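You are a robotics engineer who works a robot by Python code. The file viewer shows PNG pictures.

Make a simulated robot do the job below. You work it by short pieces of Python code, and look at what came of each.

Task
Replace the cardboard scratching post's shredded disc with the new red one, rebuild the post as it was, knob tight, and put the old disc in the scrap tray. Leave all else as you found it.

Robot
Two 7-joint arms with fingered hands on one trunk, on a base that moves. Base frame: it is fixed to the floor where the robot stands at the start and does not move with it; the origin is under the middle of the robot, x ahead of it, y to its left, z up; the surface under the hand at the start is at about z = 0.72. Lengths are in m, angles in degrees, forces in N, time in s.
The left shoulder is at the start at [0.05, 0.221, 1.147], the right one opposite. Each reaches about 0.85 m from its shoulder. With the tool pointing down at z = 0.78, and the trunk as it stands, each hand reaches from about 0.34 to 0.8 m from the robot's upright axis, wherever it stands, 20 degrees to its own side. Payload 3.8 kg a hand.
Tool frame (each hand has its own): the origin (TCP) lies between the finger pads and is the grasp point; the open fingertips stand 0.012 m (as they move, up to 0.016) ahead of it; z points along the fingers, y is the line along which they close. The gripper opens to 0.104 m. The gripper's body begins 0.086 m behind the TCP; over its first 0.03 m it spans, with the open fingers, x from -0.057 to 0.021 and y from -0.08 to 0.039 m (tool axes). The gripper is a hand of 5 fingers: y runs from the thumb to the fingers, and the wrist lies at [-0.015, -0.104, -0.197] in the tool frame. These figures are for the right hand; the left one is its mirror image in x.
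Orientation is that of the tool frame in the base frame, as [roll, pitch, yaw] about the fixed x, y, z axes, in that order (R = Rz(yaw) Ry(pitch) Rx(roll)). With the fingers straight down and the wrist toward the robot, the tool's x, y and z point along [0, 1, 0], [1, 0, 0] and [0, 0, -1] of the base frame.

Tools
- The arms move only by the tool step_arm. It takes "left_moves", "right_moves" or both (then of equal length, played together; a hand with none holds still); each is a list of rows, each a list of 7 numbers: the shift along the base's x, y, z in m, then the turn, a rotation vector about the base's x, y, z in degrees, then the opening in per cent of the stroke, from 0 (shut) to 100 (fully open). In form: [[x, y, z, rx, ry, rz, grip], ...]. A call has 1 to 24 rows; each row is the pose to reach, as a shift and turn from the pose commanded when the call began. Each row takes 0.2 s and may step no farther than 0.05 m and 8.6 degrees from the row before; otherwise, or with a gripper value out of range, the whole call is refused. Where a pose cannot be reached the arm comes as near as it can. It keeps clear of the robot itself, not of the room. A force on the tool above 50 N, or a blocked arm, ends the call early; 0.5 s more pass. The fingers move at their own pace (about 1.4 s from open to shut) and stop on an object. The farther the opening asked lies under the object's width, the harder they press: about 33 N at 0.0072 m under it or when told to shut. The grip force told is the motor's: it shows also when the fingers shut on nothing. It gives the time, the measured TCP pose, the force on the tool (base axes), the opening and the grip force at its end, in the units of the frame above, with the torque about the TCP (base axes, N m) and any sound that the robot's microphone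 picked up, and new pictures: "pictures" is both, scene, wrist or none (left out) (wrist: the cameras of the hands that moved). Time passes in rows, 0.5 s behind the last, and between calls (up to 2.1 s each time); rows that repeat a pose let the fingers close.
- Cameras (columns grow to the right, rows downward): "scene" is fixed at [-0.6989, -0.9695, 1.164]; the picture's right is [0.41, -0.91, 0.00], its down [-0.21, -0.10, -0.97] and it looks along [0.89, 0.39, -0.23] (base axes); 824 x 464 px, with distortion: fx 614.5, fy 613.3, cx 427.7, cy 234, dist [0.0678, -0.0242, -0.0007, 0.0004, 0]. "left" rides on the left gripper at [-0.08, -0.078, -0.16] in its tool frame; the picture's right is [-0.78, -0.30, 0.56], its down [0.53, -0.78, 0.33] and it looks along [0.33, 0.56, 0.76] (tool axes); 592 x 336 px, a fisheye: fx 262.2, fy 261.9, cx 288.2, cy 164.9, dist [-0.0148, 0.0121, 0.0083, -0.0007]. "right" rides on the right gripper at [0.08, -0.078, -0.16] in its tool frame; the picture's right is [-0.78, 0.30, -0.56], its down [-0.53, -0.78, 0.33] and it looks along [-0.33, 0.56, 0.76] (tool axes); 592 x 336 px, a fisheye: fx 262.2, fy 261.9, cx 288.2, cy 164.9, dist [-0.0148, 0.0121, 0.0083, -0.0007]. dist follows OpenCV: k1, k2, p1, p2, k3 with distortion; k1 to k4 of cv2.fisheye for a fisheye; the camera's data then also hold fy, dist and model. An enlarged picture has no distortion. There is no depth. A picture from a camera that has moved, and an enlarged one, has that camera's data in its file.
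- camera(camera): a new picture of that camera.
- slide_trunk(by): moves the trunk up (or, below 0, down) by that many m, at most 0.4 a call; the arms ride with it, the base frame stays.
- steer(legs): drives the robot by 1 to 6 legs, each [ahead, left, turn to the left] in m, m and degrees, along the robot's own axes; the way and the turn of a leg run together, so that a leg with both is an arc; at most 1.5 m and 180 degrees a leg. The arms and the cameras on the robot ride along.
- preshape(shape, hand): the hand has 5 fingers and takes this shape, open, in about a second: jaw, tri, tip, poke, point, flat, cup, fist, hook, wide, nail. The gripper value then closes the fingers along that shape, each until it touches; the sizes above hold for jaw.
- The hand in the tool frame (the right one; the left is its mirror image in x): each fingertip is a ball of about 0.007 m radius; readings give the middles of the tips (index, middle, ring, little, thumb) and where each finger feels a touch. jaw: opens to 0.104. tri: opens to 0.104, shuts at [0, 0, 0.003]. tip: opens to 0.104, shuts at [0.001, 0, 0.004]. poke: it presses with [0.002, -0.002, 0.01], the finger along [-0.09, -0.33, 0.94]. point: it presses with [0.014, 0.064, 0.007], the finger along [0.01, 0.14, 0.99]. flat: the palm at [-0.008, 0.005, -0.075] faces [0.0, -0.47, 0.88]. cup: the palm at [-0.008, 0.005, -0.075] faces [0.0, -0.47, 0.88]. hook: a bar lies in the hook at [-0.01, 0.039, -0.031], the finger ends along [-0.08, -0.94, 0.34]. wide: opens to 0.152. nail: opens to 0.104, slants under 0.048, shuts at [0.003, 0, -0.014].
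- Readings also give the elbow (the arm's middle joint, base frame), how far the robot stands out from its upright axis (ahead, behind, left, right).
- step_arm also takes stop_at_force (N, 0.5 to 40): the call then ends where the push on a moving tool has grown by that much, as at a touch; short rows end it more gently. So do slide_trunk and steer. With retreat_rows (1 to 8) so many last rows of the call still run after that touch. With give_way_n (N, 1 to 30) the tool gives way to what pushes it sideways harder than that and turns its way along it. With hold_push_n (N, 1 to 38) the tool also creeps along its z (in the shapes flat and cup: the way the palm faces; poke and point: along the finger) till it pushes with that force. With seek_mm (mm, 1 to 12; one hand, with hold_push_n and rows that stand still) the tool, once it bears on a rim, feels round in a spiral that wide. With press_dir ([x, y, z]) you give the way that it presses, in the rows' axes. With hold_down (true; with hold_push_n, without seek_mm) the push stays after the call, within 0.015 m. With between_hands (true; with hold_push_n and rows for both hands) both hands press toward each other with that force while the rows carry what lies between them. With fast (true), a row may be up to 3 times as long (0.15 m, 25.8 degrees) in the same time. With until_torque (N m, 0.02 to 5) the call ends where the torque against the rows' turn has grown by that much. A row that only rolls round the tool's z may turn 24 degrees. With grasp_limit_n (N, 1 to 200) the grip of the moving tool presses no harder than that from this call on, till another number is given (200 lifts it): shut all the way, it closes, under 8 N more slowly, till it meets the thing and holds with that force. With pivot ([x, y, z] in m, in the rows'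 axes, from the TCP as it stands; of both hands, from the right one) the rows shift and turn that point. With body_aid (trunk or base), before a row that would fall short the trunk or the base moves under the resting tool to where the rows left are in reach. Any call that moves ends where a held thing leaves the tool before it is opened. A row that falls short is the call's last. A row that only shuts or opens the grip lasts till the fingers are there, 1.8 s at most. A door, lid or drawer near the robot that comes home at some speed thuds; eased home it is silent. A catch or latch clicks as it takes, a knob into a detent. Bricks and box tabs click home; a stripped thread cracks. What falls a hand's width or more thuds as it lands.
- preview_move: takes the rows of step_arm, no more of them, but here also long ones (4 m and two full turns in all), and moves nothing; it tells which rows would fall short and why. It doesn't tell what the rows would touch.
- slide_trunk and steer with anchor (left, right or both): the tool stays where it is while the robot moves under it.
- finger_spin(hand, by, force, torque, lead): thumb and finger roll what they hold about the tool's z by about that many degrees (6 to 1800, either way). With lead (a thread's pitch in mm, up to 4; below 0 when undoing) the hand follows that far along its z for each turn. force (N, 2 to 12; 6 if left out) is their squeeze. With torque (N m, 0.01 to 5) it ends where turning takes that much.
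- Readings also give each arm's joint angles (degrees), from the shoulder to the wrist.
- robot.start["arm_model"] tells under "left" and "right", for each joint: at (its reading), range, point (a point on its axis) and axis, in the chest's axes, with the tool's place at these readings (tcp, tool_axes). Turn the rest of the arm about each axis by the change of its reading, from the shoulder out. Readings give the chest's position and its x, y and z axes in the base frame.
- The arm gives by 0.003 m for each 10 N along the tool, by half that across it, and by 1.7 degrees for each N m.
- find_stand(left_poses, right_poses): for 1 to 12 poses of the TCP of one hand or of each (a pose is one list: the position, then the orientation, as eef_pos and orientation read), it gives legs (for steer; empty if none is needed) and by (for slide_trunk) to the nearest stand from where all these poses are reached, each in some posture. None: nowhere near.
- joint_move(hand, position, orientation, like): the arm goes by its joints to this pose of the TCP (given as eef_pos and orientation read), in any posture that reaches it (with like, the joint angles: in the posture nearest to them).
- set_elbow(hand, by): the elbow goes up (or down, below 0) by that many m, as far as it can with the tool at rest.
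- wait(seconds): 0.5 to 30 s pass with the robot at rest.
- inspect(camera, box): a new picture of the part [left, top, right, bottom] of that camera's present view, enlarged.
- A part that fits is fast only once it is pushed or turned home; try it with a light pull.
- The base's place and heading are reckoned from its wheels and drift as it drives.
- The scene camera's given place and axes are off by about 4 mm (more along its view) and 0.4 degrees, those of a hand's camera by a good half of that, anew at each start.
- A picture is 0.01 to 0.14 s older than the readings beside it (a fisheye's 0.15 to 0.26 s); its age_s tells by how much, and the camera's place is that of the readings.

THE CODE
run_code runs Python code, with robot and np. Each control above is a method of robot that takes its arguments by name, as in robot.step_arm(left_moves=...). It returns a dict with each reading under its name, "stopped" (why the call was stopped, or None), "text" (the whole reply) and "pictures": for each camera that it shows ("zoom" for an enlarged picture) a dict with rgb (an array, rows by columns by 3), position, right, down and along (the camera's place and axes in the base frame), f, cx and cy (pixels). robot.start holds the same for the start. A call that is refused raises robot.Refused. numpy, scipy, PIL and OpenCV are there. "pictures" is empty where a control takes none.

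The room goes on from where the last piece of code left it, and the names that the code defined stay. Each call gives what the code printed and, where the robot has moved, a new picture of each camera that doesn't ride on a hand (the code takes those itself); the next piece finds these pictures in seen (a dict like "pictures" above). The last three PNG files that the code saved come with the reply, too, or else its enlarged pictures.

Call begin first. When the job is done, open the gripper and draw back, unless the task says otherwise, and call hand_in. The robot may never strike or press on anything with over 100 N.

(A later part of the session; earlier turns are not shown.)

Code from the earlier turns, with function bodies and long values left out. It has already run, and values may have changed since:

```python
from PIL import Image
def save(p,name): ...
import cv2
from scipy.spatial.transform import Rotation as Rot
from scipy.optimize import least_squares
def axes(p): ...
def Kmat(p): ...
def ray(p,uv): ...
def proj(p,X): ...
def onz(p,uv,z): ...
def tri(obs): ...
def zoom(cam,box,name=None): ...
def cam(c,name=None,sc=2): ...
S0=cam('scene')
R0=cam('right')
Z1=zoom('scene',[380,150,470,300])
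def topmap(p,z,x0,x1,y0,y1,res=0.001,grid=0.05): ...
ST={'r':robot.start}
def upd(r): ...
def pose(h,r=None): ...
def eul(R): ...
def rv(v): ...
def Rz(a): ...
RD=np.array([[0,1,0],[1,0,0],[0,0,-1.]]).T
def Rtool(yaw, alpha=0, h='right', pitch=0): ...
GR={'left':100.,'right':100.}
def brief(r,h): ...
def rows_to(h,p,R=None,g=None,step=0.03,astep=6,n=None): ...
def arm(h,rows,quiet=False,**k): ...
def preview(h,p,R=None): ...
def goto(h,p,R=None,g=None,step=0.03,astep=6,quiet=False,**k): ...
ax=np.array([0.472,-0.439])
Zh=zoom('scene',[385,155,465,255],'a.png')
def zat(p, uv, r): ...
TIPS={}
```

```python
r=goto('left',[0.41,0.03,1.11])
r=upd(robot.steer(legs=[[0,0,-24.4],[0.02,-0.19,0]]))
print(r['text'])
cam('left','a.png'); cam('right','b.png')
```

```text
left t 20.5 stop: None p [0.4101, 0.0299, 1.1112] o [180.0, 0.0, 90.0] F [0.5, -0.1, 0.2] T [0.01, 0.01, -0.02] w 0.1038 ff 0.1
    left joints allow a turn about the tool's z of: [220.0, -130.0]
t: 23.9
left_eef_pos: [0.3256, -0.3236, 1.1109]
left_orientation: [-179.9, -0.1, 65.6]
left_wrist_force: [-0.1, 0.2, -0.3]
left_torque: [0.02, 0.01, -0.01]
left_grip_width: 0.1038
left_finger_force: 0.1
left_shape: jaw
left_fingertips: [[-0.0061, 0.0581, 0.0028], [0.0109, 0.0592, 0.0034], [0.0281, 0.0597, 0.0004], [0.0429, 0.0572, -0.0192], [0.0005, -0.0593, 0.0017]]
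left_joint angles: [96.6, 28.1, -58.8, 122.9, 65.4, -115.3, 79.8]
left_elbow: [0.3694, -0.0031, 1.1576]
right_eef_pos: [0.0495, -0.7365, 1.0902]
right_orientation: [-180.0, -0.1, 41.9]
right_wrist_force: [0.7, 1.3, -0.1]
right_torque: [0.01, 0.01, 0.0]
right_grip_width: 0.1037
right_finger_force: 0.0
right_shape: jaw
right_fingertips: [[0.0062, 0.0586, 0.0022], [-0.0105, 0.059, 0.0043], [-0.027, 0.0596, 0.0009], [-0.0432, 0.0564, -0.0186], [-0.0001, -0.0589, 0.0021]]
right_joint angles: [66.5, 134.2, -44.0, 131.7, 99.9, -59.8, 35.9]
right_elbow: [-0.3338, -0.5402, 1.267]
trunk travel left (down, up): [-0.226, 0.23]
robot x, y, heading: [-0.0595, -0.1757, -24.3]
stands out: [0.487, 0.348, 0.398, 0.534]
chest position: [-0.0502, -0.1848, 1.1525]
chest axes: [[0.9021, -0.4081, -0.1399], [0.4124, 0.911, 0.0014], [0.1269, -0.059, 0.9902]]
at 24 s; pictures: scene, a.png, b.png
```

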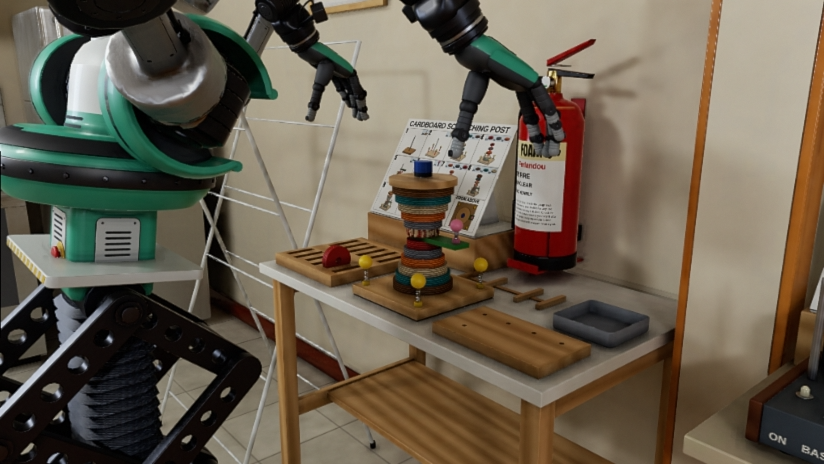

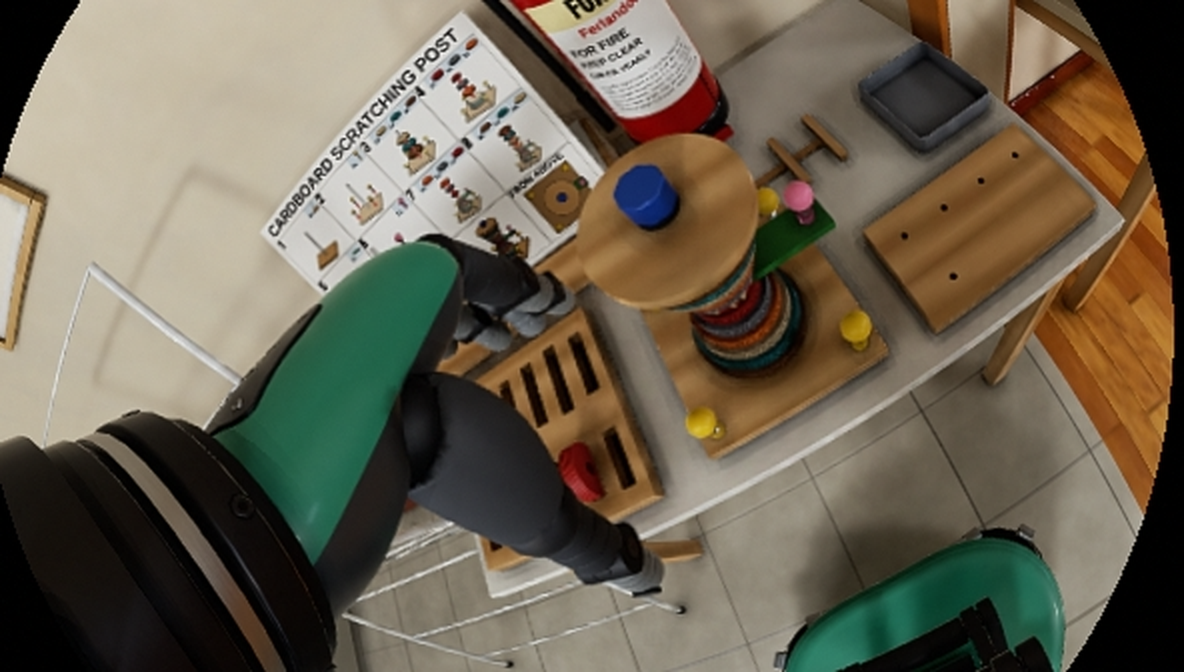

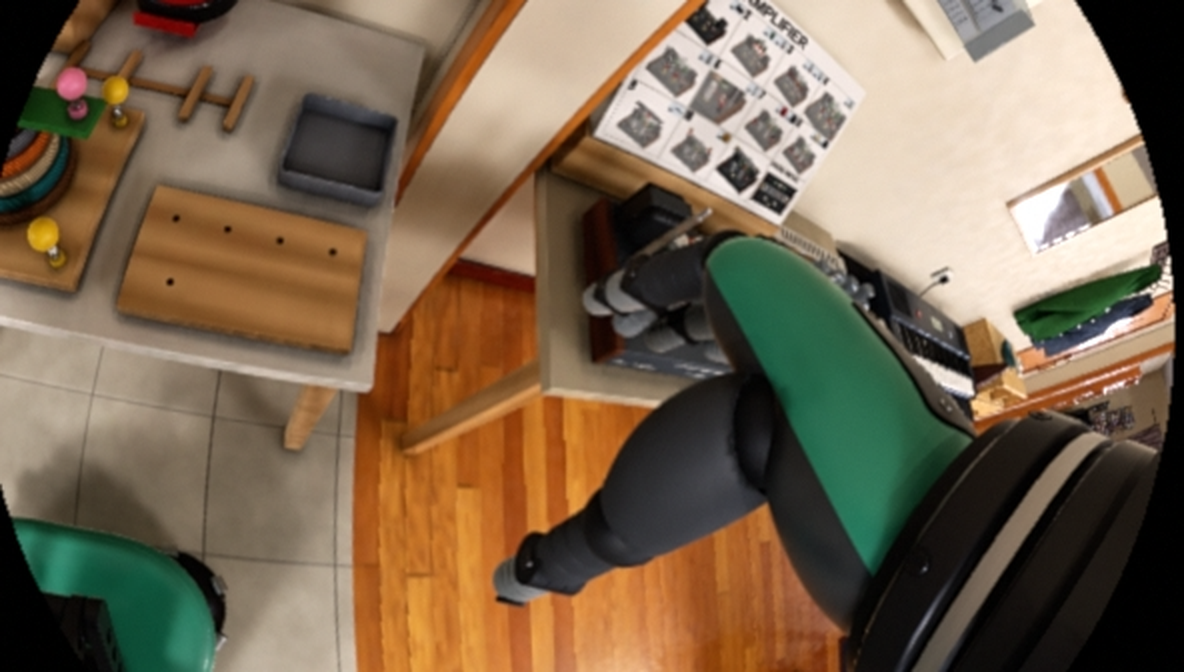

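```python
TH=-24.4
U=Rz(TH)[:,0]; V=Rz(TH)[:,1]; EZ=np.array([0,0,1.])
C0=np.array([0.472,-0.439,0])
def P(u,v,z): return C0+u*U+v*V+z*EZ
def uvz(X): X=np.array(X)-C0; return np.stack([X@U,X@V,X[...,2]],-1)
def RT(yaw=0,alpha=0,h='right',pitch=0): return Rtool(TH+yaw,alpha,h,pitch)
L1=cam('left'); R1=cam('right')
FE={'yNL':np.array([0.4242,-0.3209,0.7921]),'yNR':np.array([0.3509,-0.4819,0.7895]),'yFR':np.array([0.5141,-0.5564,0.7876]),'pink':np.array([0.4286,-0.5332,0.8904])}
FE['yFL']=FE['yNL']+FE['yFR']-FE['yNR']
for i,(a,b) in enumerate([((904,236),(176,218)),((944,207),(228,229)),((981,181),(280,240)),((1015,155),(333,252)),((953,276),(170,282))]):
    X,e=tri([(L1,np.array(a)/2),(R1,np.array(b)/2)]); FE['h%d'%i]=X; print(uvz(X),e)
for k in FE: print(k,uvz(FE[k]))
def look(c,X,half,name=None,base=None):
    p=base or cam(c); uv=proj(p,X); H,W=p['rgb'].shape[:2]
    if not(half*0.5<uv[0]<W-half*0.5 and half*0.5<uv[1]<H-half*0.5): return None
    return zoom(c,[max(0,uv[0]-half),max(0,uv[1]-half),min(W,uv[0]+half),min(H,uv[1]+half)],name)
def detect(z,k):
    im=z['rgb']; hsv=cv2.cvtColor(np.ascontiguousarray(im),cv2.COLOR_RGB2HSV).astype(int); Hh,Ss,Vv=hsv[...,0],hsv[...,1],hsv[...,2]
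    pu=proj(z,FE[k]); dist=np.linalg.norm(FE[k]-z['position'])
    if k[0]=='y': m=(Hh>=20)&(Hh<=34)&(Ss>165)&(Vv>50); rad=0.014
    elif k=='pink': m=((Hh>=160)&(Hh<=176))&(Ss>60)&(Ss<190)&(Vv>60); rad=0.014
    else:
        g=cv2.GaussianBlur(im[...,0],(0,0),1.5); m=g<0.55*np.median(g); rad=0.003
    rp=rad/dist*z['f']
    m=cv2.morphologyEx(m.astype(np.uint8),cv2.MORPH_CLOSE,np.ones((3,3)))
    cs,_=cv2.findContours(m,cv2.RETR_EXTERNAL,cv2.CHAIN_APPROX_NONE)
    best=None
    for c in cs:
        a=cv2.contourArea(c); c=c[:,0,:].astype(float)
        if k[0]=='h':
            if not 0.2*np.pi*rp**2<a<2.5*np.pi*rp**2: continue
            M=cv2.moments(c.astype(np.float32)); uv=np.array([M['m10'],M['m01']])/M['m00']
            if np.linalg.norm(uv-pu)<0.012/dist*z['f']: best=(uv,rad/dist,1.)
            continue
        if a<0.5*np.pi*rp**2: continue
        D=ray(z,c); rng=np.random.default_rng(0); bi=None
        for it in range(200):
            s=D[rng.choice(len(D),3,replace=False)]; n=np.cross(s[1]-s[0],s[2]-s[0]); 
            if np.linalg.norm(n)<1e-12: continue
            n/=np.linalg.norm(n); n*=np.sign(n@s[0]); an=np.arccos(np.clip(D@n,-1,1)); a0=np.arccos(min(1,s[0]@n))
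            if not 0.75<a0*dist/rad<1.25: continue
            inl=np.abs(an-a0)*z['f']<1.3
            if bi is None or inl.sum()>bi.sum(): bi=inl
        if bi is None: continue
        n=np.linalg.lstsq(D[bi],np.ones(bi.sum()),rcond=None)[0]; a0=np.arccos(1/np.linalg.norm(n)); n/=np.linalg.norm(n)
        uv=proj(z,z['position']+n); cov=bi.sum()/(2*np.pi*a0*z['f']*0.9)
        if cov>0.6 and np.linalg.norm(uv-pu)<0.015/dist*z['f']: best=(uv,a0,cov)
    return best
OBS=[]
def collect(c):
    b=cam(c); got=[]
    for k in FE:
        z=look(c,FE[k],26 if c!='scene' else 22,base=b)
        if z is None: continue
        d=detect(z,k)
        if d is None: continue
        OBS.append(dict(c=c,k=k,pos=np.array(z['position']),ax=axes(b),d=axes(b)@ray(z,d[0]),ang=d[1],t=ST['r']['t'])); got.append(k)
    print(c,got)
collect('left'); collect('right'); collect('scene')
for o in OBS: 
    if o['k'][0]!='h': print(o['c'],o['k'],round(o['ang']*np.linalg.norm(FE[o['k']]-o['pos']),4))
```

```text
[-0.0189 -0.2016  0.7425] [0.0003937017931518784, 0.000393701793151878]
[-0.0187 -0.2621  0.7424] [0.0003313127541196921, 0.0003313127541196107]
[-0.0189 -0.3213  0.7418] [0.0004989474483894327, 0.0004989474483894533]
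[-0.018  -0.382   0.7401] [0.00032765836226604755, 0.0003276583622661532]
[-0.0888 -0.2168  0.742 ] [0.0009295586700285249, 0.0009295586700284031]
yNL [-0.0923  0.0878  0.7921]
yNR [-0.0926 -0.0891  0.7895]
yFR [ 0.0868 -0.0895  0.7876]
pink [-0.0006 -0.1037  0.8904]
yFL [0.0871 0.0874 0.7902]
h0 [-0.0189 -0.2016  0.7425]
h1 [-0.0187 -0.2621  0.7424]
h2 [-0.0189 -0.3213  0.7418]
h3 [-0.018  -0.382   0.7401]
h4 [-0.0888 -0.2168  0.742 ]
left ['yNL', 'yNR', 'yFR', 'pink']
right ['yNR', 'h3']
scene ['yNL', 'yNR', 'yFR', 'pink', 'h0', 'h1', 'h2', 'h3', 'h4']
left yNL 0.0147
left yNR 0.0149
left yFR 0.0145
left pink 0.0127
right yNR 0.0148
scene yNL 0.0146
scene yNR 0.0148
scene yFR 0.0146
scene pink 0.0125
at 24 s; pictures: 077_zoom.png, 078_zoom.png, 079_zoom.png
```

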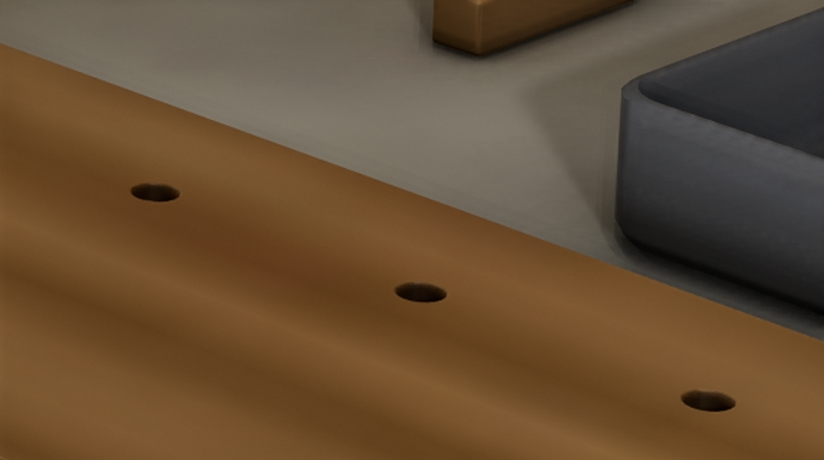

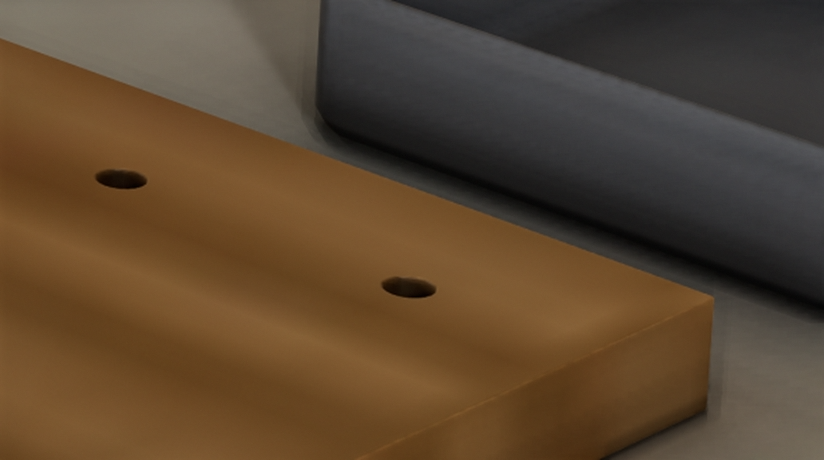

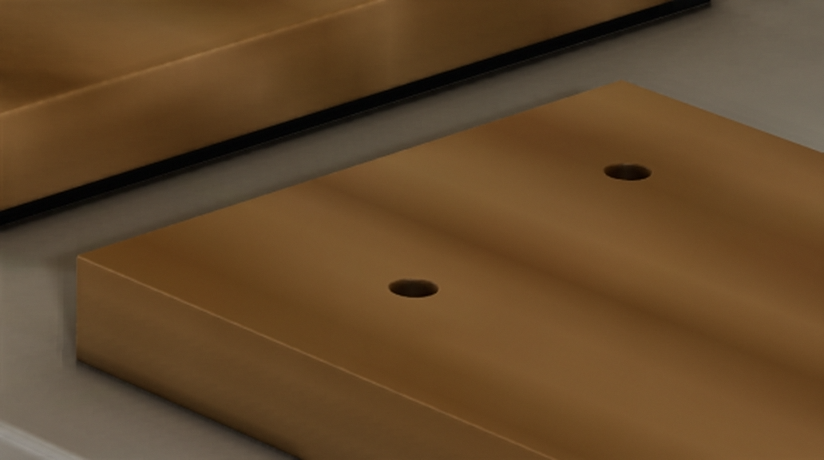

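```python
_det=detect
def detect(z,k):
    if k[0]!='h': return _det(z,k)
    im=z['rgb']; pu=proj(z,FE[k]); dist=np.linalg.norm(FE[k]-z['position']); rp=0.004/dist*z['f']
    g=cv2.GaussianBlur(im[...,0].astype(np.float32),(0,0),1.2)
    yy,xx=np.mgrid[:g.shape[0],:g.shape[1]]; roi=np.hypot(xx-pu[0],yy-pu[1])<3.2*rp
    if roi.sum()<20: return None
    med=np.median(g[roi]); rgb=np.median(im[roi],axis=0)
    if rgb[0]<1.5*rgb[2]: return None
    m=((g<0.68*med)&roi).astype(np.uint8)
    cs,_=cv2.findContours(m,cv2.RETR_EXTERNAL,cv2.CHAIN_APPROX_NONE)
    cs=[c for c in cs if cv2.contourArea(c)>0.1*np.pi*rp**2]
    if len(cs)!=1: return None
    c=cv2.convexHull(cs[0]); a=cv2.contourArea(c)
    if a>1.8*np.pi*rp**2: return None
    M=cv2.moments(c); return np.array([M['m10'],M['m01']])/M['m00'],0.004/dist,1.
OBS=[]
collect('left'); collect('right'); collect('scene')
def tryg(h,p,R,**k):
    t=preview(h,p,R)['text']
    if 'every row is in reach' not in t: print('SKIP',t[:400]); return None
    return goto(h,p,R,**k)
for (u,v,z,yw,al,pt) in [(-0.12,0.0,1.10,-30,0,0),(-0.10,0.05,1.10,-60,0,0),(-0.08,0.08,1.10,-90,0,0),(-0.14,0.12,1.05,-50,20,10),(-0.17,0.12,0.98,-10,20,20),(-0.17,0.18,1.0,15,30,10)]:
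    if tryg('left',P(u,v,z),RT(yw,al,'left',pt),quiet=True): collect('left')
print(ST['r']['left_joint angles'])
cam('left','a.png')
```

```text
left ['yNL', 'yNR', 'yFR', 'pink']
right ['yNR', 'h2', 'h3']
scene ['yNL', 'yNR', 'yFR', 'pink', 'h0', 'h1', 'h2', 'h4']
left ['yNL', 'yNR', 'pink', 'h0', 'h1', 'h2', 'h4']
left ['yNL', 'yNR', 'h0', 'h1', 'h2', 'h3', 'h4']
left ['yNL', 'yNR', 'h0', 'h1', 'h2', 'h4']
left ['yNL', 'yNR', 'h0', 'h1', 'h2', 'h3', 'h4']
SKIP left hand would fall short: row 5, 6 (row 5: joint 4 at its end (1 is at the shoulder); short by 0.005 m and 3.0 degrees; the last pose is in reach with the trunk moved by 0.05 m; with body_aid the robot looks for a place from which the rows are in reach)
left fingertips at the last pose, as now bent (base frame): [[0.414, -0.29, 0.998], [0.424, -0.277, 0.992], [0.433, -0.263, 0.99], [0.436, -0.24
SKIP left hand would fall short: row 6, 7, 8 (row 6: joint 4 at its end (1 is at the shoulder); short by 0.004 m and 3.0 degrees; the last pose is in reach with the trunk moved by 0.1 m; with body_aid the robot looks for a place from which the rows are in reach)
left fingertips at the last pose, as now bent (base frame): [[0.449, -0.215, 1.009], [0.452, -0.201, 1.0], [0.455, -0.184, 0.995], [0.453, -0.
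[69.8, 60.5, -46.3, 116.3, 100.8, -65.2, 7.9]
at 32 s; pictures: scene, a.png
```

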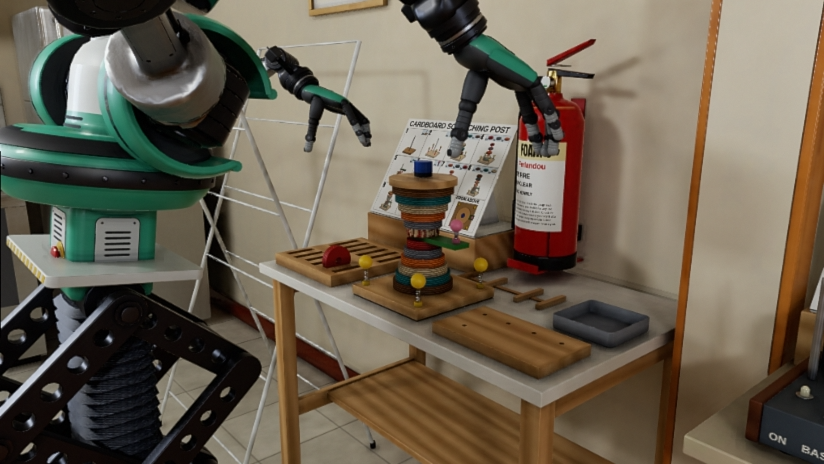

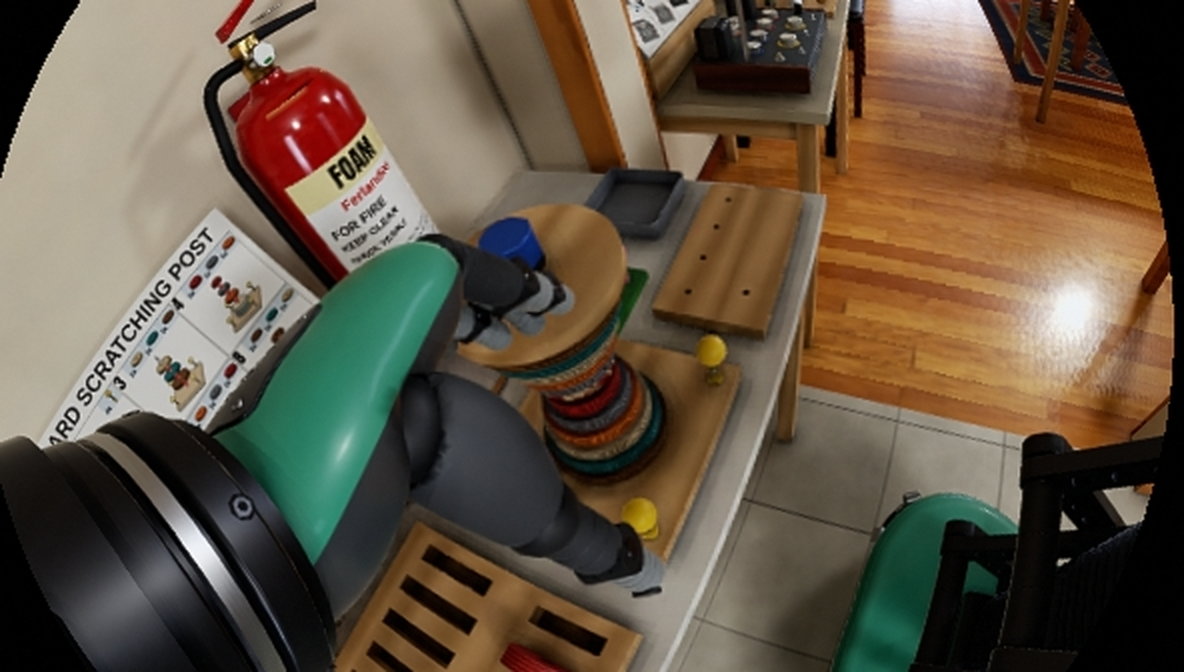

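```python
for (u,v,z,yw,al,pt) in [(-0.08,0.17,1.0,-20,15,10),(-0.05,0.22,1.02,10,10,10),(-0.08,0.28,1.05,-15,0,0)]:
    if tryg('left',P(u,v,z),RT(yw,al,'left',pt),quiet=True): collect('left')
for (u,v,z,yw,al,pt) in [(-0.14,-0.32,1.05,0,0,0),(-0.10,-0.24,1.0,10,10,10),(-0.08,-0.22,1.0,45,10,0),(-0.08,-0.20,1.06,80,0,0),(-0.10,-0.10,1.08,40,25,0),(-0.08,-0.04,1.08,0,0,0),(-0.1,-0.12,1.08,-25,0,0)]:
    if tryg('right',P(u,v,z),RT(yw,al,'right',pt),quiet=True): collect('right')
def solve():
    ks=list(FE); cams=['left','right','scene']
    def res(x):
        out=[]
        for o in OBS:
            i=cams.index(o['c']); m=x[6*i:6*i+6]; X=x[18+3*ks.index(o['k']):][:3]
            pos=o['pos']+m[:3]@o['ax']; d=o['ax'].T@Rot.from_rotvec(m[3:]).apply(o['d'])
            e=X-pos; out+=list(np.cross(e,d)/0.0004)
        for i in range(3): out+=list(x[6*i:6*i+3]/(0.003 if i<2 else 0.01))+list(x[6*i+3:6*i+6]/(0.005 if i<2 else 0.015))
        for j,k in enumerate(ks): out+=list((x[18+3*j:21+3*j]-FE[k])/0.05)
        return np.array(out)
    s=least_squares(res,np.r_[np.zeros(18),np.concatenate([FE[k] for k in ks])],loss='soft_l1')
    e=np.linalg.norm(s.fun[:3*len(OBS)].reshape(-1,3),axis=1)*0.4
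    print('err mm',np.round(e,1))
    cov=np.linalg.inv(s.jac.T@s.jac); sd=np.sqrt(np.diag(cov))
    M={c:s.x[6*i:6*i+6] for i,c in enumerate(cams)}
    for i,c in enumerate(cams): print(c,M[c][:3]*1000,np.degrees(M[c][3:]),'sd',sd[6*i:6*i+3]*1000)
    for j,k in enumerate(ks): FE[k]=s.x[18+3*j:21+3*j]; print(k,uvz(FE[k]),sd[18+3*j:21+3*j]*1000)
    return M
MOUNT=solve()
cam('right','a.png');
```

```text
left ['yNL', 'yNR', 'yFL', 'h0', 'h1', 'h2', 'h3', 'h4']
left ['yNL', 'yFL']
left ['yNL', 'yNR', 'yFL']
right ['yNR', 'yFR', 'pink', 'h0', 'h1', 'h2', 'h3', 'h4']
right ['yNR', 'yFR', 'pink', 'h0', 'h1', 'h4']
right ['yNL', 'yNR', 'pink', 'h0', 'h4']
right ['yNL', 'yNR', 'yFR', 'pink', 'h0', 'h1', 'h4']
right ['yNL', 'h0']
right ['yNL', 'yNR', 'h0']
right ['yNL', 'yNR', 'h0', 'h1', 'h2', 'h3', 'h4']
err mm [3.3 3.3 1.  1.7 0.6 3.  1.6 0.3 0.6 0.7 2.  0.2 0.2 0.2 0.  0.8 2.  0.1 4.2 5.  5.5 4.1 1.  1.7 1.5 1.6 1.6 1.  1.4 4.4 1.1 3.4 4.3 4.8 3.8 2.1 2.5
 2.4 2.5 2.7 3.  2.4 0.9 3.1 0.1 1.7 1.5 1.7 1.5 1.3 2.6 5.1 7.2 9.  3.5 1.1 1.2 0.2 0.6 0.5 0.5 1.9 0.5 1.8 2.8 1.2 2.5 2.8 2.9 1.5 0.6 1.5 1.2 0.5
 3.7 0.3 0.5 1.  0.6 1.4 1.6 2.8 5.3 4.5 3.8 2.7 5.1 3.2 2.8 2.5 1.7 2.5 1.9]
left [-4.4402 -2.29   -3.6766] [-0.9588  0.2775  0.0062] sd [1.371  1.7965 1.0729]
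right [ 2.3961  5.1358 10.2356] [ 0.5645 -1.0254  0.2678] sd [0.9835 1.3908 1.0742]
scene [ 8.3316 16.4744 13.3075] [ 0.9736 -0.6263 -0.8191] sd [5.5734 8.9756 4.2241]
yNL [-0.0931  0.0913  0.7934] [0.4099 0.4126 1.0779]
yNR [-0.0926 -0.0862  0.7929] [0.3505 0.3678 1.0799]
yFR [ 0.0794 -0.0866  0.7968] [1.2007 0.4499 1.5893]
pink [-0.0058 -0.1012  0.8961] [0.7145 0.4294 1.3976]
yFL [0.0715 0.0985 0.8092] [5.4835 4.6709 9.5552]
h0 [-0.0193 -0.1964  0.7381] [0.4032 0.4269 1.0087]
h1 [-0.019  -0.2561  0.738 ] [0.4593 0.5047 1.0902]
h2 [-0.019  -0.3161  0.7376] [0.4604 0.6316 1.1289]
h3 [-0.0175 -0.3772  0.7364] [0.4972 1.5077 1.4229]
h4 [-0.0891 -0.2124  0.7375] [0.3427 0.4307 1.1343]
at 49 s; pictures: scene, a.png
```

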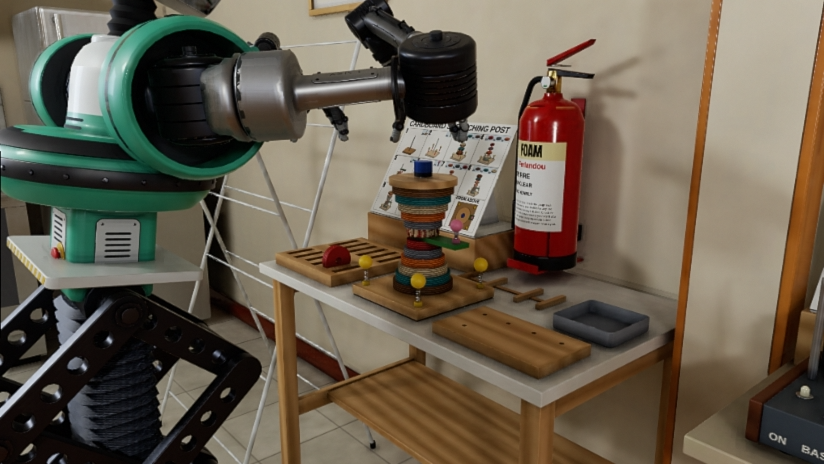

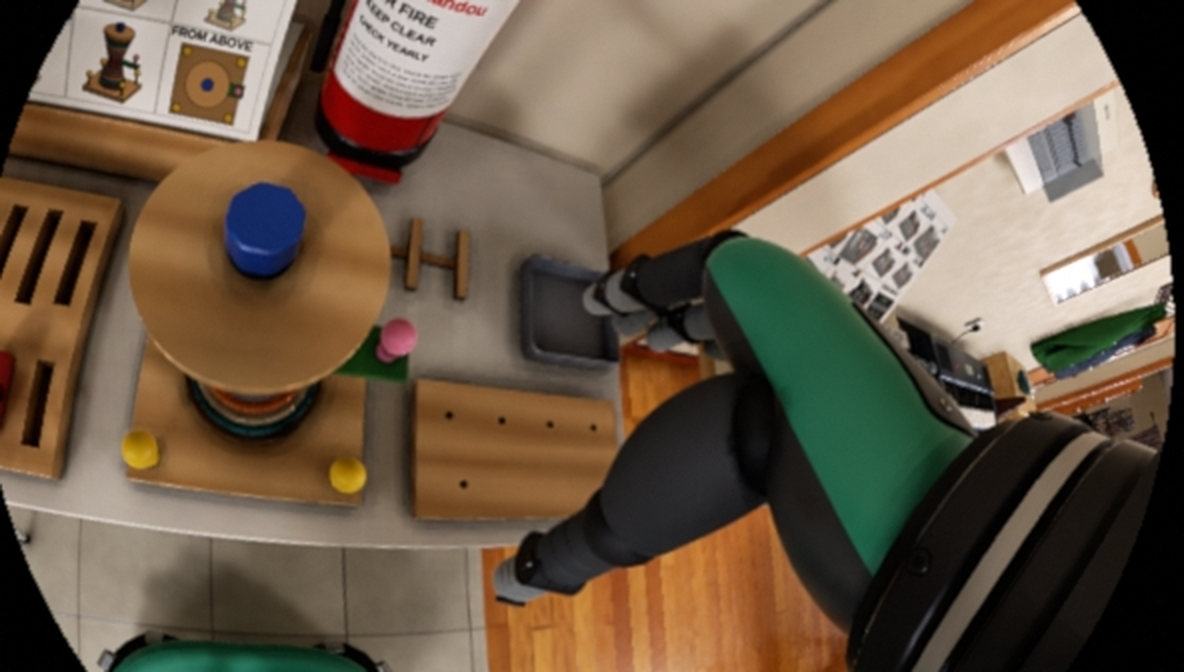

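```python
def solve2(sp=0.001,sr=0.3,verbose=True):
    ks=list(FE); cams=['left','right','scene']; views=sorted({(o['c'],o['t']) for o in OBS if o['c']!='scene'})
    nF=3*len(ks)
    def res(x):
        out=[]
        for o in OBS:
            i=cams.index(o['c']); m=x[6*i:6*i+6].copy(); X=x[18+3*ks.index(o['k']):][:3]
            if o['c']!='scene': j=views.index((o['c'],o['t'])); m=m+x[18+nF+6*j:][:6]
            pos=o['pos']+m[:3]@o['ax']; d=o['ax'].T@Rot.from_rotvec(m[3:]).apply(o['d'])
            out+=list(np.cross(X-pos,d)/0.0003)
        for i in range(3): out+=list(x[6*i:6*i+3]/(0.002 if i<2 else 0.01))+list(x[6*i+3:6*i+6]/(0.004 if i<2 else 0.015))
        for j,k in enumerate(ks): out+=list((x[18+3*j:21+3*j]-FE[k])/0.05)
        vv=x[18+nF:].reshape(-1,6); out+=list((vv[:,:3]/sp).ravel())+list((vv[:,3:]/np.radians(sr)).ravel())
        return np.array(out)
    s=least_squares(res,np.r_[np.zeros(18),np.concatenate([FE[k] for k in ks]),np.zeros(6*len(views))],max_nfev=15)
    e=np.linalg.norm(s.fun[:3*len(OBS)].reshape(-1,3),axis=1)*0.3
    print('err mm',np.round(e,1))
    M={c:s.x[6*i:6*i+6] for i,c in enumerate(cams)}
    for i,c in enumerate(cams): print(c,M[c][:3]*1000,np.degrees(M[c][3:]))
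    for j,k in enumerate(ks): FE[k]=s.x[18+3*j:21+3*j]; print(k,uvz(FE[k]))
    vv=s.x[18+nF:].reshape(-1,6)
    if verbose:
      for v,w in zip(views,vv):
        A=[o for o in OBS if (o['c'],o['t'])==v][0]['ax']; print(v,np.round(w[:3]@A*1000,1),np.round(np.degrees(w[3:])@A,2))
    return M
MOUNT=solve2()
b=cam('right'); z=look('right',FE['yNL'],26,'a.png',b); print({k:v for k,v in z.items() if k!='rgb'}); print({k:v for k,v in b.items() if k!='rgb'})
r=upd(robot.wait(seconds=1)); brief(r,'right'); b=cam('right'); print({k:v for k,v in b.items() if k!='rgb'})
```

```text
err mm [0.2 0.1 0.6 0.5 0.  0.  0.  0.1 0.2 0.3 0.3 0.1 0.1 0.1 0.2 0.1 0.2 0.2 0.1 0.  0.2 0.1 0.  0.4 0.1 0.1 0.1 0.1 0.1 0.6 0.2 0.6 0.1 0.6 0.3 0.2 0.1
 0.1 0.1 0.  0.  0.1 0.2 1.  0.4 0.4 0.1 0.3 0.  0.4 0.4 0.4 0.5 0.1 0.4 0.2 0.3 0.2 0.1 0.1 0.1 0.1 0.  0.3 0.3 0.2 0.1 0.1 0.1 0.1 0.1 0.1 0.1 0.1
 0.2 0.1 0.4 0.2 0.1 0.1 0.3 0.  0.1 0.  0.3 0.2 0.1 0.2 0.1 0.1 0.1 0.  0.2]
left [-2.3128  0.1702 -3.2427] [-0.2303  0.0188 -0.1671]
right [-0.4517 -0.1893  3.6213] [-0.1129 -0.0696  0.1681]
scene [ 1.6016 -9.8317 -1.9394] [-0.1723 -0.1291 -0.3535]
yNL [-0.0909  0.0893  0.794 ]
yNR [-0.091  -0.088   0.7944]
yFR [ 0.0866 -0.0888  0.7934]
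pink [-0.0028 -0.1024  0.8966]
yFL [0.0846 0.0914 0.7972]
h0 [-0.0177 -0.2008  0.7386]
h1 [-0.0177 -0.2611  0.7388]
h2 [-0.0177 -0.3214  0.7387]
h3 [-0.0179 -0.3815  0.7389]
h4 [-0.0883 -0.2158  0.7388]
('left', 23.9) [0.7 1.3 0.4] [ 0.15 -0.04 -0.09]
('left', 25.5) [-0.1  0.3  0.2] [-0.07 -0.1   0.42]
('left', 27.7) [0.6 1.2 0.2] [ 0.18 -0.14 -0.16]
('left', 29.3) [-0.7 -1.3 -1. ] [0.09 0.1  1.22]
('left', 31.5) [0.2 1.2 0.5] [-0.02  0.05 -0.21]
('left', 33.2) [-1.8 -0.4  1.5] [ 0.18 -0.24 -0.5 ]
('left', 34.7) [-0.2  0.2 -0.5] [ 0.18  0.16 -1.08]
('left', 36.2) [ 1.  -1.6 -0.7] [-0.57 -0.1   0.8 ]
('right', 23.9) [-0.1  0.1  0.2] [ 0.11 -0.05  0.06]
('right', 37.9) [ 0.1 -0.8 -0.3] [-0.11 -0.01 -0.13]
('right', 39.2) [ 0.2 -0.9 -0.1] [-0.19  0.21 -0.19]
('right', 41.6) [ 0.1  0.1 -0.5] [-0.03  0.04 -0.14]
('right', 43.5) [-0.7  0.2 -0.8] [ 0.06  0.23 -0.64]
('right', 45.6) [ 0.1 -0.2 -0. ] [-0.21 -0.07  0.19]
('right', 47.5) [-0.4  0.   0. ] [0.18 0.08 0.37]
('right', 49.0) [0.9 0.5 0.6] [-0.03 -0.46  0.18]
{'position': array([ 0.3404, -0.3954,  1.2377]), 'right': array([-0.3937, -0.7285,  0.5606]), 'down': array([-0.9129,  0.2387, -0.331 ]), 'along': array([ 0.1074, -0.6422, -0.759 ]), 'f': 1173.6, 'cx': 1668.3, 'cy': -67.6, 'age_s': 0.16}
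{'position': array([ 0.3404, -0.3954,  1.2377]), 'right': array([-0.3937, -0.7285,  0.5606]), 'down': array([-0.9129,  0.2387, -0.331 ]), 'along': array([ 0.1074, -0.6422, -0.759 ]), 'f': 262.2, 'cx': 288.2, 'cy': 164.9, 'fy': 261.9, 'dist': array([-0.0148,  0.0121,  0.0083, -0.0007]), 'model': 'fisheye', 'age_s': 0.16}
right t 50.0 stop: None p [0.3312, -0.5074, 1.0782] o [179.8, 0.2, 40.7] F [-0.2, 0.2, -0.8] T [-0.02, 0.0, -0.04] w 0.1037 ff 0.0
    left_mean force: [-0.04, -0.17, 0.07] | right_mean force: [-0.06, 0.03, 0.05]
{'position': array([ 0.3405, -0.3952,  1.2377]), 'right': array([-0.3922, -0.7284,  0.5618]), 'down': array([-0.9135,  0.237 , -0.3305]), 'along': array([ 0.1076, -0.6428, -0.7584]), 'f': 262.2, 'cx': 288.2, 'cy': 164.9, 'fy': 261.9, 'dist': array([-0.0148,  0.0121,  0.0083, -0.0007]), 'model': 'fisheye', 'age_s': 0.192}
at 50 s; pictures: scene, a.png
```

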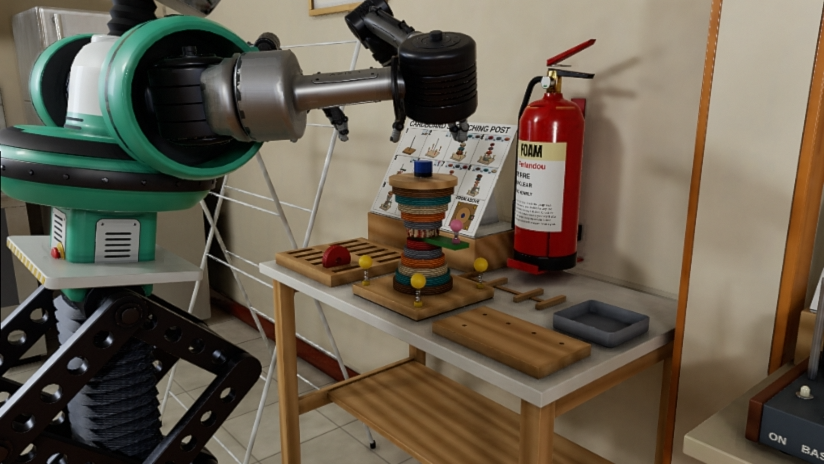

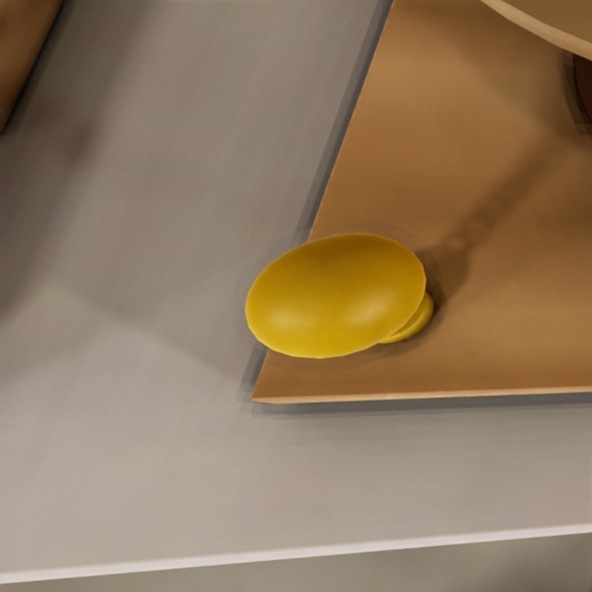

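```python
def settle(s=1.0): return upd(robot.wait(seconds=s))
OBS=[o for o in OBS if o['c']=='scene']
collect('right'); collect('left')
for (u,v,z,yw,al,pt) in [(-0.08,-0.02,1.08,0,0,0),(-0.10,-0.10,1.08,40,25,0),(-0.08,-0.20,1.06,80,0,0),(-0.08,-0.22,0.98,45,10,0),(-0.10,-0.22,0.95,10,10,10),(-0.10,-0.28,0.92,20,25,0),(-0.12,-0.32,1.05,0,0,0)]:
    if tryg('right',P(u,v,z),RT(yw,al,'right',pt),quiet=True): settle(); collect('right')
for (u,v,z,yw,al,pt) in [(-0.08,0.17,1.0,-20,15,10),(-0.14,0.12,1.06,-50,20,10),(-0.08,0.08,1.10,-90,0,0),(-0.10,0.05,1.10,-60,0,0),(-0.12,0.0,1.10,-25,0,0),(-0.08,0.25,1.06,-15,0,0)]:
    if tryg('left',P(u,v,z),RT(yw,al,'left',pt),quiet=True): settle(); collect('left')
MOUNT=solve2(0.0004,0.08)
```

```text
right ['yNL', 'yNR', 'h0', 'h1', 'h2', 'h3', 'h4']
left ['yNL', 'yNR', 'yFL']
right ['yNL', 'yNR', 'yFL', 'h0', 'h3']
right ['yNL', 'yNR', 'h0']
right ['yNL', 'yNR', 'yFR', 'pink', 'h0', 'h1', 'h4']
right ['yNL', 'yNR', 'pink', 'h0', 'h4']
right ['yNL', 'yNR', 'pink', 'h0', 'h1', 'h4']
right ['yNL', 'yNR', 'yFR', 'pink', 'h0', 'h1', 'h4']
right ['yNR', 'yFR', 'pink', 'h0', 'h1', 'h2', 'h3', 'h4']
left ['yNL', 'yNR', 'yFL', 'h0']
left ['yNL', 'yNR', 'h0', 'h1', 'h2', 'h3', 'h4']
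left ['yNL', 'yNR', 'h0', 'h1', 'h2', 'h3', 'h4']
left ['yNL', 'yNR', 'h0', 'h1', 'h2', 'h3', 'h4']
left ['yNL', 'yNR', 'pink', 'h0', 'h1', 'h2', 'h4']
left ['yNL', 'yNR', 'yFL']
err mm [0.  0.1 0.1 0.  0.1 0.1 0.1 0.1 0.1 0.1 0.  0.  0.1 0.1 0.  0.1 0.2 0.1 0.1 0.3 0.2 0.1 0.1 0.  0.2 0.2 0.1 0.1 0.1 0.1 0.  0.1 0.1 0.3 0.1 0.2 0.2
 0.2 0.3 0.2 0.1 0.1 0.2 0.1 0.2 0.2 0.2 0.1 0.1 0.1 0.2 0.1 0.1 0.1 0.  0.1 0.1 0.1 0.1 0.2 0.1 0.1 0.2 0.2 0.1 0.  0.  0.  0.  0.1 0.2 0.1 0.  0.
 0.1 0.1 0.1 0.2 0.1 0.1 0.1 0.  0.1 0.1 0.3 0.1 0.  0.1 0.1 0.1 0.1 0.2 0.1 0.1]
left [-1.6793  0.235  -2.784 ] [-0.2212  0.0185 -0.0822]
right [-0.9422  0.3289  3.1545] [0.0693 0.0977 0.0663]
scene [ 5.5473 -2.1441  3.8154] [ 0.2702 -0.3613 -0.5832]
yNL [-0.0926  0.088   0.7969]
yNR [-0.0919 -0.0883  0.797 ]
yFR [ 0.0833 -0.0892  0.7979]
pink [-0.0043 -0.1021  0.8986]
yFL [0.083  0.0889 0.798 ]
h0 [-0.0185 -0.2001  0.7414]
h1 [-0.0183 -0.2601  0.7415]
h2 [-0.0181 -0.3201  0.7416]
h3 [-0.018  -0.3798  0.742 ]
h4 [-0.0885 -0.2153  0.7413]
('left', 50.0) [ 0.1  0.1 -0.1] [ 0.05 -0.03  0.04]
('left', 72.5) [-0.2  0.2 -0.2] [0.09 0.06 0.05]
('left', 75.1) [0.  0.  0.1] [-0.03 -0.   -0.04]
('left', 78.2) [ 0.  -0.1 -0.2] [ 0.04 -0.03  0.03]
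('left', 80.7) [ 0.1 -0.2  0.2] [-0.07 -0.03 -0.07]
('left', 83.8) [-0.1  0.1  0.3] [-0.02 -0.    0.04]
('left', 87.2) [-0.1 -0.4  0. ] [-0.1   0.03 -0.04]
('right', 50.0) [ 0.4 -0.  -0. ] [ 0.03 -0.15  0.06]
('right', 52.4) [-0.4  0.1  0.3] [-0.03  0.12 -0.1 ]
('right', 55.5) [ 0.3  0.1 -0. ] [ 0.06 -0.08  0.02]
('right', 58.6) [-0.   0.1  0. ] [ 0.03 -0.    0.04]
('right', 61.6) [ 0.  -0.1  0.5] [ 0.01 -0.05  0.01]
('right', 64.4) [ 0.3 -0.4 -0.5] [-0.08 -0.02 -0.05]
('right', 66.7) [-0.2  0.3 -0.5] [0.01 0.12 0.02]
('right', 69.4) [-0.2  0.1  0.2] [ 0.01  0.05 -0.03]
at 87 s; pictures: scene, 492_zoom.png, 493_zoom.png, 494_zoom.png
```

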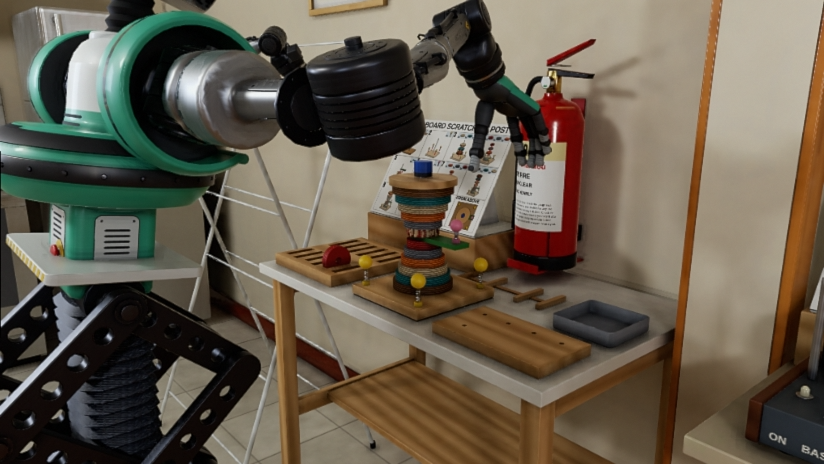

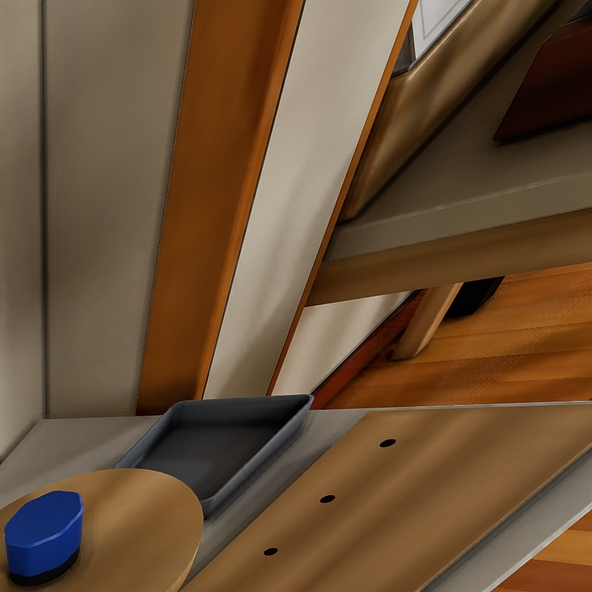

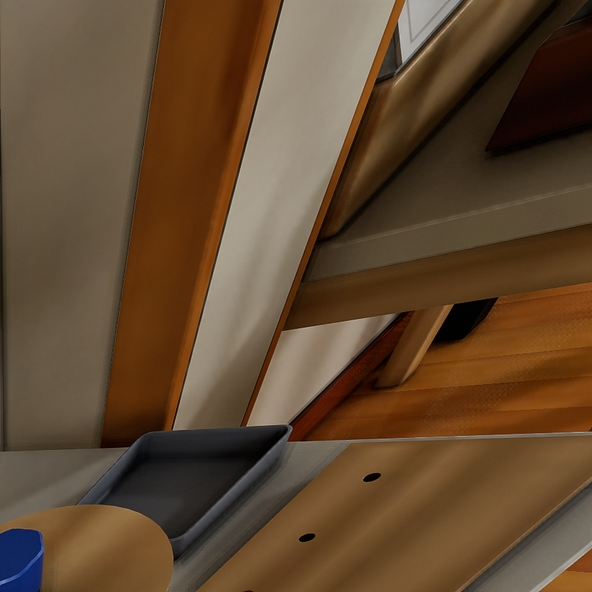

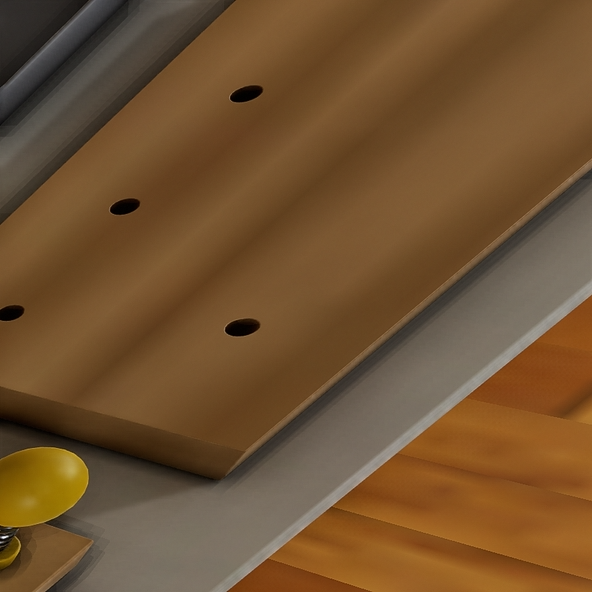

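```python
def fix(p,c):
    p=dict(p); A=axes(p); m=MOUNT[c]
    p['position']=np.array(p['position'])+m[:3]@A
    A2=Rot.from_rotvec(m[3:]).as_matrix().T@A
    p['right'],p['down'],p['along']=A2; return p
def zoom(c,box,name=None):
    p=fix(robot.inspect(camera=c,box=[int(b) for b in box])['pictures']['zoom'],c)
    if name: save(p,name)
    return p
def cam(c,name=None,sc=2):
    p=fix(robot.camera(camera=c)['pictures'][c],c)
    if name:
        im=Image.fromarray(p['rgb']); im.resize((im.width*sc,im.height*sc),Image.LANCZOS).save(name)
    return p
C0=np.mean([FE[k] for k in ['yNL','yNR','yFR','yFL']],axis=0)*[1,1,0]; print(C0)
FE0={k:v.copy() for k,v in FE.items()}
def circ(c,r,n=72,nrm=EZ):
    a=np.linspace(0,2*np.pi,n,endpoint=False); e1=np.cross(nrm,[0.3,0.9,0.1]); e1/=np.linalg.norm(e1); e2=np.cross(nrm,e1)
    return np.array(c)+r*(np.outer(np.cos(a),e1)+np.outer(np.sin(a),e2))
def overlay(p,pts,name,sc=2,col=(0,255,0)):
    im=cv2.resize(np.ascontiguousarray(p['rgb']),None,fx=sc,fy=sc,interpolation=cv2.INTER_CUBIC)
    for X in pts:
        for uv in np.atleast_2d(proj(p,X)):
            if np.all(np.abs(uv)<5000): cv2.circle(im,tuple(int(round(x)) for x in (uv+0.5)*sc-0.5),1,col,-1)
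    Image.fromarray(im).save(name)
def tmap(p,z,u0,u1,v0,v1,res=0.001,grid=0.05):
    us=np.arange(u1,u0,-res); vs=np.arange(v1,v0,-res)
    A,B=np.meshgrid(us,vs,indexing='ij'); X=C0+A.reshape(-1,1)*U+B.reshape(-1,1)*V+z*EZ
    uv=proj(p,X).reshape(len(us),len(vs),2).astype(np.float32)
    im=cv2.remap(np.ascontiguousarray(p['rgb']),uv[...,0],uv[...,1],cv2.INTER_CUBIC)
    if grid:
        ov=im.copy()
        for x in np.arange(np.ceil(u0/grid)*grid,u1,grid):
            r=int(round((u1-x)/res)); cv2.line(ov,(0,r),(im.shape[1],r),(0,255,255),1); cv2.putText(im,'%.2f'%x,(0,r-2),0,0.4,(255,255,0),1)
        for y in np.arange(np.ceil(v0/grid)*grid,v1,grid):
            c=int(round((v1-y)/res)); cv2.line(ov,(c,0),(c,im.shape[0]),(0,255,255),1); cv2.putText(im,'%.2f'%y,(c+2,10),0,0.4,(255,255,0),1)
        im=cv2.addWeighted(im,0.78,ov,0.22,0)
    return im
Lb=cam('left'); Rb=cam('right')
Image.fromarray(tmap(Lb,0.7415,-0.2,0.35,-0.1,0.55,0.0007)).save('a.png')
Image.fromarray(tmap(Rb,0.7415,-0.2,0.35,-0.55,0.1,0.0007)).save('b.png')
Z1c=fix(Z1,'scene'); ax=C0[:2]
for n,v,r in [('cap top',97,.072),('cap bot',120,.072),('brown bot',146,.0655),('teal bot',172,.0595),('beige bot',197,.0535),('orange bot',221,.0475),('grey bot',245,.041),('red bot',269,.035),('lred top',282,.035),('lred bot',308,.035),('lbrown bot',443,.0655),('washer bot',84,.019),('washer top',71,.019),('knob top',38,.019)]:
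    print(n,round(zat(Z1c,(406,v),r),4))
Zh=fix(Zh,'scene')
overlay(Zh,[circ(P(0,0,z),r) for z,r in [(0.981,0.0725),(0.966,0.0725),(0.948,0.065),(0.930,0.059),(0.912,0.053),(0.894,0.047),(0.876,0.041),(0.858,0.035),(1.013,0.019)]],'c.png')
```

```text
[ 0.4678 -0.4372  0.    ]
cap top 0.9857
cap bot 0.9708
brown bot 0.9526
teal bot 0.9342
beige bot 0.9162
orange bot 0.8986
grey bot 0.8806
red bot 0.8625
lred top 0.8534
lred bot 0.8351
lbrown bot 0.7486
washer bot 0.9867
washer top 0.9954
knob top 1.0176
at 87 s; pictures: a.png, b.png, c.png
```

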